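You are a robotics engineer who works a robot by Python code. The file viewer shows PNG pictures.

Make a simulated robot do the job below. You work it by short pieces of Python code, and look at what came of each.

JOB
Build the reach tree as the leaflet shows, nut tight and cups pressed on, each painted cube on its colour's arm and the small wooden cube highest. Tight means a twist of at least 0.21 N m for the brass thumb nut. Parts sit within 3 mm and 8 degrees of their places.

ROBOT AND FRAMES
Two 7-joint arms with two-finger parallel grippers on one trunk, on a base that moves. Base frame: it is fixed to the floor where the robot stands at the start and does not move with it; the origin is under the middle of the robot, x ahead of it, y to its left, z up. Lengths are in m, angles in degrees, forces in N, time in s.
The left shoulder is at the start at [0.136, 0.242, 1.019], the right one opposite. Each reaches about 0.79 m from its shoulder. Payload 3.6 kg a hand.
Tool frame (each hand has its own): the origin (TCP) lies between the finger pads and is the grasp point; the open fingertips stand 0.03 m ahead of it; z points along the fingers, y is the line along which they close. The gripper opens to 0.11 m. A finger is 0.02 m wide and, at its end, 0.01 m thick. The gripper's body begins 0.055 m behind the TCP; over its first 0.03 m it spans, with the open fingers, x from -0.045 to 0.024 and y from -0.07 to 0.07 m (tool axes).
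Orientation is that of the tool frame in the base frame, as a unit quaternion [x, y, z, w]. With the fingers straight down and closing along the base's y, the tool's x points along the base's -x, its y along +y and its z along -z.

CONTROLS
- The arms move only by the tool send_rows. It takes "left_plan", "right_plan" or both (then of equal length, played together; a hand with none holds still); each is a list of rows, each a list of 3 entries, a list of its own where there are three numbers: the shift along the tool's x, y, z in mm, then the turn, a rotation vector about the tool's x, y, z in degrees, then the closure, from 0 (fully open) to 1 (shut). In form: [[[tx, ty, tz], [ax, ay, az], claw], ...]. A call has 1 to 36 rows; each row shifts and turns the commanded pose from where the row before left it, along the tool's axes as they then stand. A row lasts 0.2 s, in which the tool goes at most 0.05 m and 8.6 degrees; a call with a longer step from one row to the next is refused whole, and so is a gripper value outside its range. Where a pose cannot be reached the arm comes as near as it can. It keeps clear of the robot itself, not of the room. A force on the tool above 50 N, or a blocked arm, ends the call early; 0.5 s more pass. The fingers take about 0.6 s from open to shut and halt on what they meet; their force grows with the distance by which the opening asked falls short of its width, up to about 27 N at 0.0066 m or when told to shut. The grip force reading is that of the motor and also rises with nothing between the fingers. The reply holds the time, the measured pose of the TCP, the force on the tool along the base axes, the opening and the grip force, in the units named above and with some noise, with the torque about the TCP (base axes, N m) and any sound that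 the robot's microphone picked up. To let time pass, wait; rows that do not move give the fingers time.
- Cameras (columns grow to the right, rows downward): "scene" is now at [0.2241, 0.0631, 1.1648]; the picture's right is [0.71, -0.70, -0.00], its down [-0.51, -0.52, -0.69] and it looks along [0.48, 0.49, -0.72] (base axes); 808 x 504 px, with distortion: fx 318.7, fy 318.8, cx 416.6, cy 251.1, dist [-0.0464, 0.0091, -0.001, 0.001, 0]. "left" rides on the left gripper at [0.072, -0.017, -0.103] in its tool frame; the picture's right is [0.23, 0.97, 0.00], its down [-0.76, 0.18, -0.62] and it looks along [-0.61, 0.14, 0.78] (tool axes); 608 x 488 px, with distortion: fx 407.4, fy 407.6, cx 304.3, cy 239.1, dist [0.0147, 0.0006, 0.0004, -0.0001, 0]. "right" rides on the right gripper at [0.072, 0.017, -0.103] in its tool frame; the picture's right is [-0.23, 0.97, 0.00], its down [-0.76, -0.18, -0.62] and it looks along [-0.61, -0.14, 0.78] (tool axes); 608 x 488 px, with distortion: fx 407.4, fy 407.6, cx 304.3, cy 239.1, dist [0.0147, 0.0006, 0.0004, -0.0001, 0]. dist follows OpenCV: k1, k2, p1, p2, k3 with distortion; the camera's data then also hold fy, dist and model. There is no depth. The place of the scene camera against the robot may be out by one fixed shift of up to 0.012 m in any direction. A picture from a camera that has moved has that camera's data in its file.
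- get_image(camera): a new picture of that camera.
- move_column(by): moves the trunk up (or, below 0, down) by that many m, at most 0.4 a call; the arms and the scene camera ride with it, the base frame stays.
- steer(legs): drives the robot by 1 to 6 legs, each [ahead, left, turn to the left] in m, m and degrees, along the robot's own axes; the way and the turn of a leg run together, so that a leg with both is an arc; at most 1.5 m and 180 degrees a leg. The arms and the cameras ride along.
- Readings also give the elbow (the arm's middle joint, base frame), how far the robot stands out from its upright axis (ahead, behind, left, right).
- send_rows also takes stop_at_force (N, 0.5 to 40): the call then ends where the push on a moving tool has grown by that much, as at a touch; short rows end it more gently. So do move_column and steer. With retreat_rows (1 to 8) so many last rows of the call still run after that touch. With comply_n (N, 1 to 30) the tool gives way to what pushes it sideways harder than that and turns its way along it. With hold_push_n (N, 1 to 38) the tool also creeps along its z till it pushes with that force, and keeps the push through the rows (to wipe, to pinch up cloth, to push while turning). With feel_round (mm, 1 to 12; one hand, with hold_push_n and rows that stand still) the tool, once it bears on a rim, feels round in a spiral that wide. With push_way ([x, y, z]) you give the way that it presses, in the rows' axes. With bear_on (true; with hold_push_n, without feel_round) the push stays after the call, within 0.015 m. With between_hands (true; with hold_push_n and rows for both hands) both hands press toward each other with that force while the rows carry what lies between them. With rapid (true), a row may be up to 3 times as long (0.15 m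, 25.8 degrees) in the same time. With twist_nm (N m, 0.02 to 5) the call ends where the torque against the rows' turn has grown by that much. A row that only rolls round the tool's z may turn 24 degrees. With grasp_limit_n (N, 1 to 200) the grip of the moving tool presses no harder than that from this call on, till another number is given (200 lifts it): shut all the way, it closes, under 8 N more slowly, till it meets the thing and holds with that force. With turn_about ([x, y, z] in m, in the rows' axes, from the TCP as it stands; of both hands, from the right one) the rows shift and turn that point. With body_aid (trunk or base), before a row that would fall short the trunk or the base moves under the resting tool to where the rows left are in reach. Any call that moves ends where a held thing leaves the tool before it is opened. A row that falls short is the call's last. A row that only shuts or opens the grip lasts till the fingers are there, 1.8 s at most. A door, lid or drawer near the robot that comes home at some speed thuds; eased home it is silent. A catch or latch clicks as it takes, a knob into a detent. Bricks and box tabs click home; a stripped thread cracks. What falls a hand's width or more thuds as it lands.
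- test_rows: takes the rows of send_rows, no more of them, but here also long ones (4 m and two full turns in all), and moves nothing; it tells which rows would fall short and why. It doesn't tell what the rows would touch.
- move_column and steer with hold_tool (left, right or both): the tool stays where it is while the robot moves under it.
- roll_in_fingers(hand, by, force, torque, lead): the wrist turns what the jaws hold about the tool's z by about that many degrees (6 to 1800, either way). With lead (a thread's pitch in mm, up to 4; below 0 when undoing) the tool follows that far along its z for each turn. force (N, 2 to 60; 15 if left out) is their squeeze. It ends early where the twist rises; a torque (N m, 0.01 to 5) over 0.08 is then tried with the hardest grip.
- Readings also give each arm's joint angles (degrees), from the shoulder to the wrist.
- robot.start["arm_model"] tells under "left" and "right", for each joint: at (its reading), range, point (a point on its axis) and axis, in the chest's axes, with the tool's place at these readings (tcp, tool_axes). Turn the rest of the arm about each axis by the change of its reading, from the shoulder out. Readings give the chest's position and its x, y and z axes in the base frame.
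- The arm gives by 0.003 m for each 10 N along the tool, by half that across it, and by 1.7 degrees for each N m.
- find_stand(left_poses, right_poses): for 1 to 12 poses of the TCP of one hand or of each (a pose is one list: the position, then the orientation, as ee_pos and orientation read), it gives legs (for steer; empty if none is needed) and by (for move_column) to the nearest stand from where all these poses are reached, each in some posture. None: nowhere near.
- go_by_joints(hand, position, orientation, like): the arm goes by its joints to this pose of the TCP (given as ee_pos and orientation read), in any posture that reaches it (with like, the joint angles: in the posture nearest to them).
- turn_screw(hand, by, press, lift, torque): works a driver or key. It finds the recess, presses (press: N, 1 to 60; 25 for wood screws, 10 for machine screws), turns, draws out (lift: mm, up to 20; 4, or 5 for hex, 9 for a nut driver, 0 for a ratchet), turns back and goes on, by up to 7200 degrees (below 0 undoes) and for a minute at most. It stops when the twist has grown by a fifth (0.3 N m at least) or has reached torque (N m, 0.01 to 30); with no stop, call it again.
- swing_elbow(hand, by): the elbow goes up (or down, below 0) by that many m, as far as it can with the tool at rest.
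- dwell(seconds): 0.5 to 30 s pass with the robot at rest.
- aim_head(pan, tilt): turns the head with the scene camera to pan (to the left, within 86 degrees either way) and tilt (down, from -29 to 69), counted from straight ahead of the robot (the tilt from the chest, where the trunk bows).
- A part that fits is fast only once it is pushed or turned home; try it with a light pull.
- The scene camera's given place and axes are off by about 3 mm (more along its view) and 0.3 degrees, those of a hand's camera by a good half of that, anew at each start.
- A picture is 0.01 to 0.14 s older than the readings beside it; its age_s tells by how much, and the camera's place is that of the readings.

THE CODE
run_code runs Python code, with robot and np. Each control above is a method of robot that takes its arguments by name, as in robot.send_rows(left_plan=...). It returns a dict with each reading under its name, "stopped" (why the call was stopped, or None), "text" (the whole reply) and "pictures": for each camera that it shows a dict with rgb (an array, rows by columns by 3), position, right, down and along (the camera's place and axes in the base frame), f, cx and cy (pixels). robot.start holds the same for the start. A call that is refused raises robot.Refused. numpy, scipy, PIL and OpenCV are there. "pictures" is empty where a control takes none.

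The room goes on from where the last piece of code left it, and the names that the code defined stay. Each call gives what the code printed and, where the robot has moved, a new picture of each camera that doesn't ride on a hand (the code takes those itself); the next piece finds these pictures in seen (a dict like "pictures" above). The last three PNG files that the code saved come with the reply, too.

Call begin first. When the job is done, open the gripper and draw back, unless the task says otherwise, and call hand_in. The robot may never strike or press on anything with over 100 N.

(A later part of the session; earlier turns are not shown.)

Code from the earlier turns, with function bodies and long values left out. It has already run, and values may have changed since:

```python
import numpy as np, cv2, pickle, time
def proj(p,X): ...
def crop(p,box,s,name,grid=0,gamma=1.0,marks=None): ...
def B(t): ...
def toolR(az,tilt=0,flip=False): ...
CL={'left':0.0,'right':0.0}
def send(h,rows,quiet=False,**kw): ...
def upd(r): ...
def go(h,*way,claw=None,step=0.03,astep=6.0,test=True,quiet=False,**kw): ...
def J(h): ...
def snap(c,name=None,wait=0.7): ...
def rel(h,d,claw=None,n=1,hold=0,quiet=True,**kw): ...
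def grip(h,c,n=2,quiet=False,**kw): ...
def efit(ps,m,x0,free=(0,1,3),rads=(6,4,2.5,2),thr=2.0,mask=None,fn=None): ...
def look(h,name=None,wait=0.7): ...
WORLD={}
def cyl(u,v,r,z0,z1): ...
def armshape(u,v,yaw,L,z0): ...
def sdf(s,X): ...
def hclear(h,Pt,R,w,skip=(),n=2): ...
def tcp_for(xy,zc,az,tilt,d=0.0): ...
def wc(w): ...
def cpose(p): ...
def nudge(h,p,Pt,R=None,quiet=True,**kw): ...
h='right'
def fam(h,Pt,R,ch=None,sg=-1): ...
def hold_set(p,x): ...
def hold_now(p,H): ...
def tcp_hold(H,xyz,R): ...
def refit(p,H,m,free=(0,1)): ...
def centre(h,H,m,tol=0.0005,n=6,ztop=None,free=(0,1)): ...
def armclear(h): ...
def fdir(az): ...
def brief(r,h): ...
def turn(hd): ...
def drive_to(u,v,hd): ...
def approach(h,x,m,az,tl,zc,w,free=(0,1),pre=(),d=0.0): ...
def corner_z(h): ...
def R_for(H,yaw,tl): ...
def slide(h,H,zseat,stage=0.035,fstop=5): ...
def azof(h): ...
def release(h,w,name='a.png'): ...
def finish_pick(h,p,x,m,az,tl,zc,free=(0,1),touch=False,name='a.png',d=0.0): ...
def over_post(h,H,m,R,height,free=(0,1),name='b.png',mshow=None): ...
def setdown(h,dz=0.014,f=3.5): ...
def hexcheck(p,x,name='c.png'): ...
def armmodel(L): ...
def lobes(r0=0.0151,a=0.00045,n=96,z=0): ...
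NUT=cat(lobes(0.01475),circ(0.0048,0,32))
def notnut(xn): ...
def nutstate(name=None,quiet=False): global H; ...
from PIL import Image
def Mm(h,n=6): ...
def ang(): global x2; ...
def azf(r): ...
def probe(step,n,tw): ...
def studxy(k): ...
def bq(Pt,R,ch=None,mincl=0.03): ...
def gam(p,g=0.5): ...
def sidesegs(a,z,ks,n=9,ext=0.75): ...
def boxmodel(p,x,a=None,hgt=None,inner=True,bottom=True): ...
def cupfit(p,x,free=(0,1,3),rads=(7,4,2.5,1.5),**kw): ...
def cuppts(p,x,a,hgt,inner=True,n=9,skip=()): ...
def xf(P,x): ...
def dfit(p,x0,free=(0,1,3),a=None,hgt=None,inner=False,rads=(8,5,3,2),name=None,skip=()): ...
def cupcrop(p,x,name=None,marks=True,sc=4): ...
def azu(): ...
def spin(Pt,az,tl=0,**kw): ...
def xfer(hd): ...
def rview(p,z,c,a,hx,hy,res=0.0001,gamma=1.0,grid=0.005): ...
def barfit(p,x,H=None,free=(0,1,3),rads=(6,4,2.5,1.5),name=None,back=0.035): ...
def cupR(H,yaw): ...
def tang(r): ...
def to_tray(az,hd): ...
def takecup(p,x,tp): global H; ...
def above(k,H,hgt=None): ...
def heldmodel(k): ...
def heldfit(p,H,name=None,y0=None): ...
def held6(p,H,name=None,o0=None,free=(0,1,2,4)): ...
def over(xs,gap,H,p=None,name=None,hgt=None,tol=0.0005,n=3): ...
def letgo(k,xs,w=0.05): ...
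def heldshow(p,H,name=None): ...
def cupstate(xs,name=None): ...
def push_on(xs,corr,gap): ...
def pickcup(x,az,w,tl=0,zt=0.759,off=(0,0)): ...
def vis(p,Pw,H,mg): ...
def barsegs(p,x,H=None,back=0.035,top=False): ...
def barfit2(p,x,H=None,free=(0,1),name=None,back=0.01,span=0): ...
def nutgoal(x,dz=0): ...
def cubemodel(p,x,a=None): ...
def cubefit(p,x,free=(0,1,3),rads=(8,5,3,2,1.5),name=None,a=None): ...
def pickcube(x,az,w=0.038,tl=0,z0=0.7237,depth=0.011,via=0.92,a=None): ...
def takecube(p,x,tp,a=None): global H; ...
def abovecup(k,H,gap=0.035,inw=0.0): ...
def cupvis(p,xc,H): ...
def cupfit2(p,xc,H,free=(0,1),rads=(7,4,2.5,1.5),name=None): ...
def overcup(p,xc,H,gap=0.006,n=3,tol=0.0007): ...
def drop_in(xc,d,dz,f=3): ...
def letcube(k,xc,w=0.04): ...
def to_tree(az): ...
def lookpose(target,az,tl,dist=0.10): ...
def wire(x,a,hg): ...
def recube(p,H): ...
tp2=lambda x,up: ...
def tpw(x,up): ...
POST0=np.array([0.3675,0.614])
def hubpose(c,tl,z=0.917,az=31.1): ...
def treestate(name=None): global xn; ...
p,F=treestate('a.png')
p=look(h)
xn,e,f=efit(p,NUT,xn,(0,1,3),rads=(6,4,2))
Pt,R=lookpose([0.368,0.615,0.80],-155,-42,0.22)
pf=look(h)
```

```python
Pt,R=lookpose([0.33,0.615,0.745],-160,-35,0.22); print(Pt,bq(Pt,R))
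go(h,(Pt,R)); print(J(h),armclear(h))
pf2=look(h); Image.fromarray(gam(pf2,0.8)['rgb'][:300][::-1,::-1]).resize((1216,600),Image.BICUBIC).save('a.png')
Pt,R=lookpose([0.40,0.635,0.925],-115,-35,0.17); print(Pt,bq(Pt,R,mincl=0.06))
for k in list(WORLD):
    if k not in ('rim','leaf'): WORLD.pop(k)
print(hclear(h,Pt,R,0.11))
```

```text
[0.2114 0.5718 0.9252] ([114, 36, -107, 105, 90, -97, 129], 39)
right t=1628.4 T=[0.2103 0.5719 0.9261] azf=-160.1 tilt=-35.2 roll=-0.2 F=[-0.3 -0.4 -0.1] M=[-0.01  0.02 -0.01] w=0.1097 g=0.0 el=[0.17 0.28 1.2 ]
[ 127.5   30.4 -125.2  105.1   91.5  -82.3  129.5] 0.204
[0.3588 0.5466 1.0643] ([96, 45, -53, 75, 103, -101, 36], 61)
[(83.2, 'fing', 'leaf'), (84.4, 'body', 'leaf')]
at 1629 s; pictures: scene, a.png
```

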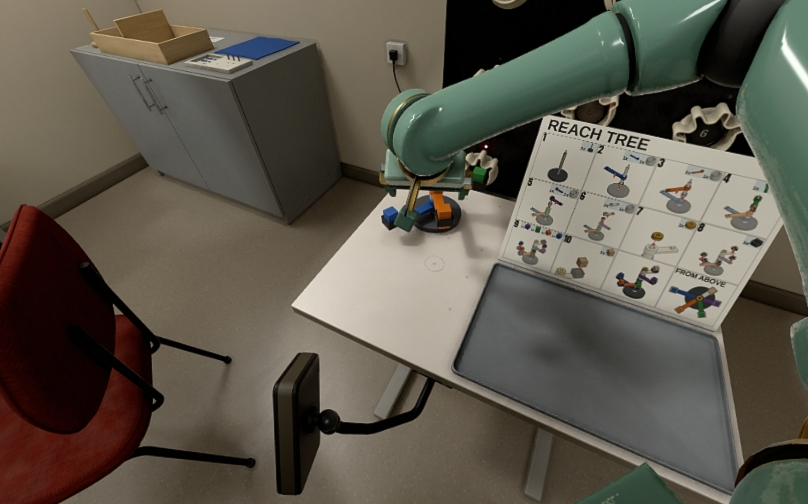

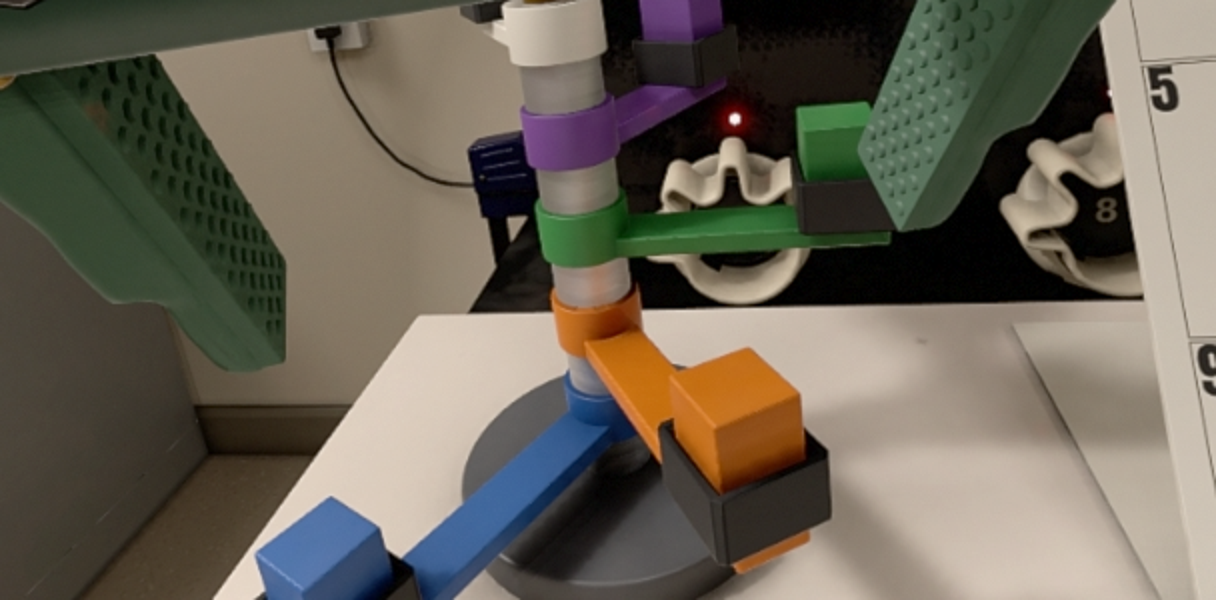

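```python
Pt,R=lookpose([0.40,0.64,0.885],-195,-38,0.19); print(Pt,bq(Pt,R))
go(h,([0.21,0.60,1.0],toolR(-170,-35,True)),(Pt,R)); print(J(h),armclear(h))
pf3=look(h); c=proj(pf3,B(np.array([[0.395,0.632,0.92]])))[0]; print(c)
im=crop(gam(pf3,0.7),(int(c[0]-100),int(c[1]-70),int(c[0]+100),int(c[1]+70)),5,None); im.rotate(180).save('a.png')
```

```text
[0.287  0.6703 1.0347] ([111, 0, -88, 31, 95, -121, 128], 23)
right t=1631.2 T=[0.2872 0.6693 1.034 ] azf=164.8 tilt=-37.7 roll=0.4 F=[-0.1  0.2 -0.6] M=[-0.01 -0.03  0.  ] w=0.1097 g=0.1 el=[0.07 0.43 1.17]
[ 120.5   -2.2 -123.4   31.9  123.7 -106.5  124.7] 0.263
[298.4634 105.4385]
at 1632 s; pictures: scene, a.png
```

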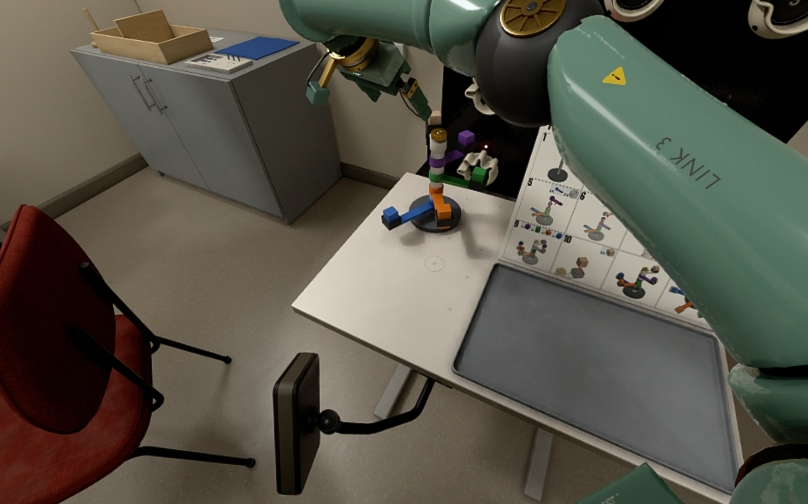

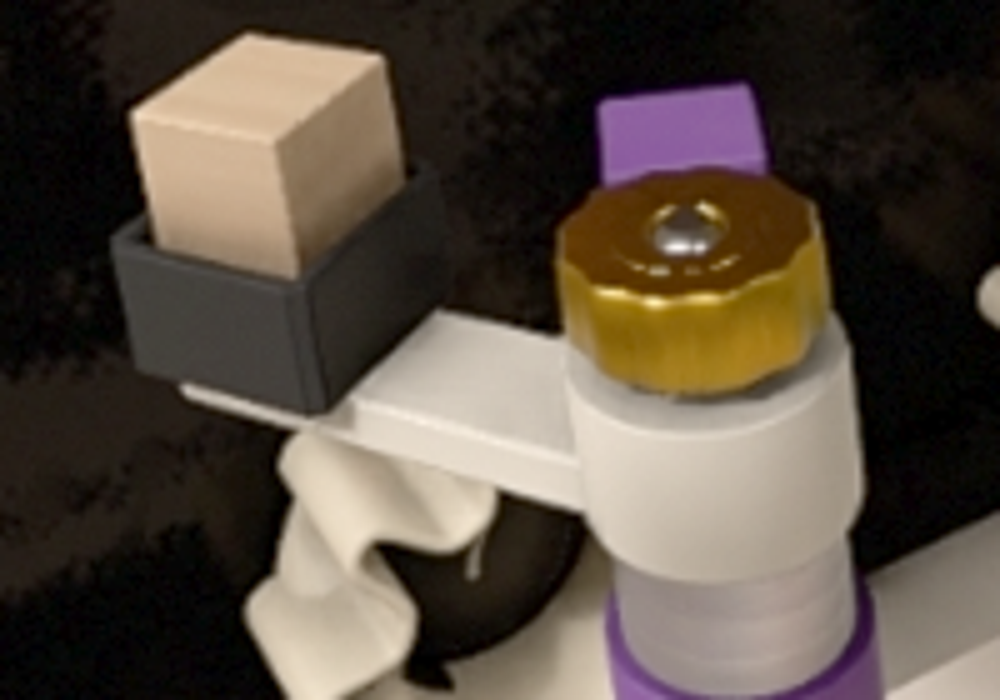

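```python
go(h,([0.20,0.60,1.04],toolR(-175,-20,True)),([0.12,0.47,1.04],toolR(-150,0,True)),claw=0.0)
grip('left',0.0,n=3)
turn(20)
upd(robot.aim_head(pan=12,tilt=40)); r=upd(robot.dwell(seconds=3)); brief(r,h)
s=snap('scene'); uv=proj(s,B(np.array([[*POST0,0.84]])))[0]
crop(gam(s,0.75),(int(uv[0]-70),int(uv[1]-70),int(uv[0]+70),int(uv[1]+70)),6,'a.png')
```

```text
right t=1634.5 T=[0.1195 0.4668 1.0415] azf=-150.1 tilt=-0.1 roll=0.1 F=[ 0.6 -0.7  1.1] M=[-0.02  0.01 -0.01] w=0.1097 g=0.0 el=[0.17 0.18 1.23]
left t=1635.4 T=[-0.6346  0.8842  1.1708] azf=90.6 tilt=10.1 roll=0.0 F=[-0.1 -0.2 -0. ] M=[-0.04 -0.   -0.01] w=0.1095 g=0.1 el=[-0.38  0.72  1.33]
drive (array([-0.3578,  0.2764]), 19.5) None [0.52, 0.323, 0.694, 0.521] []
right t=1642.4 T=[0.1541 0.2344 1.0413] azf=-176.8 tilt=0.1 roll=0.0 F=[0.1 0.1 0. ] M=[-0.    0.01  0.01] w=0.1097 g=0.0 el=[ 0.08 -0.04  1.23]
at 1643 s; pictures: scene, a.png
```

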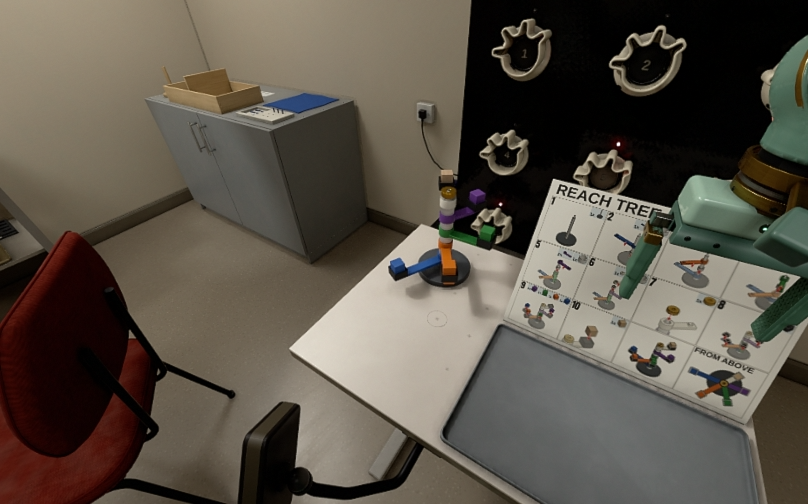

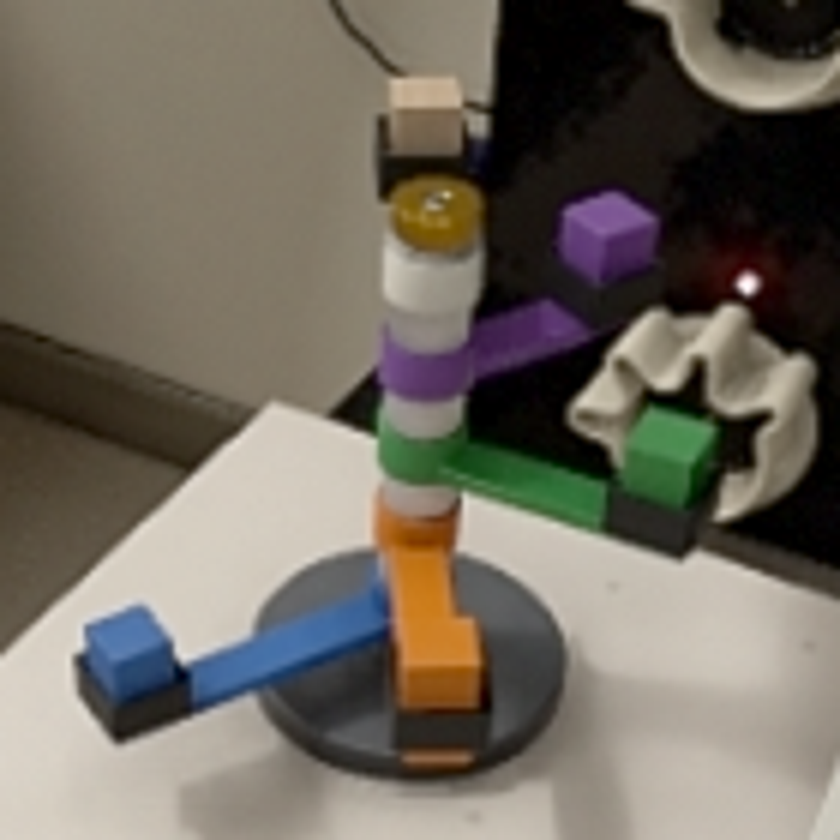

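Request:
hand_in()

```text
Handed in.
```

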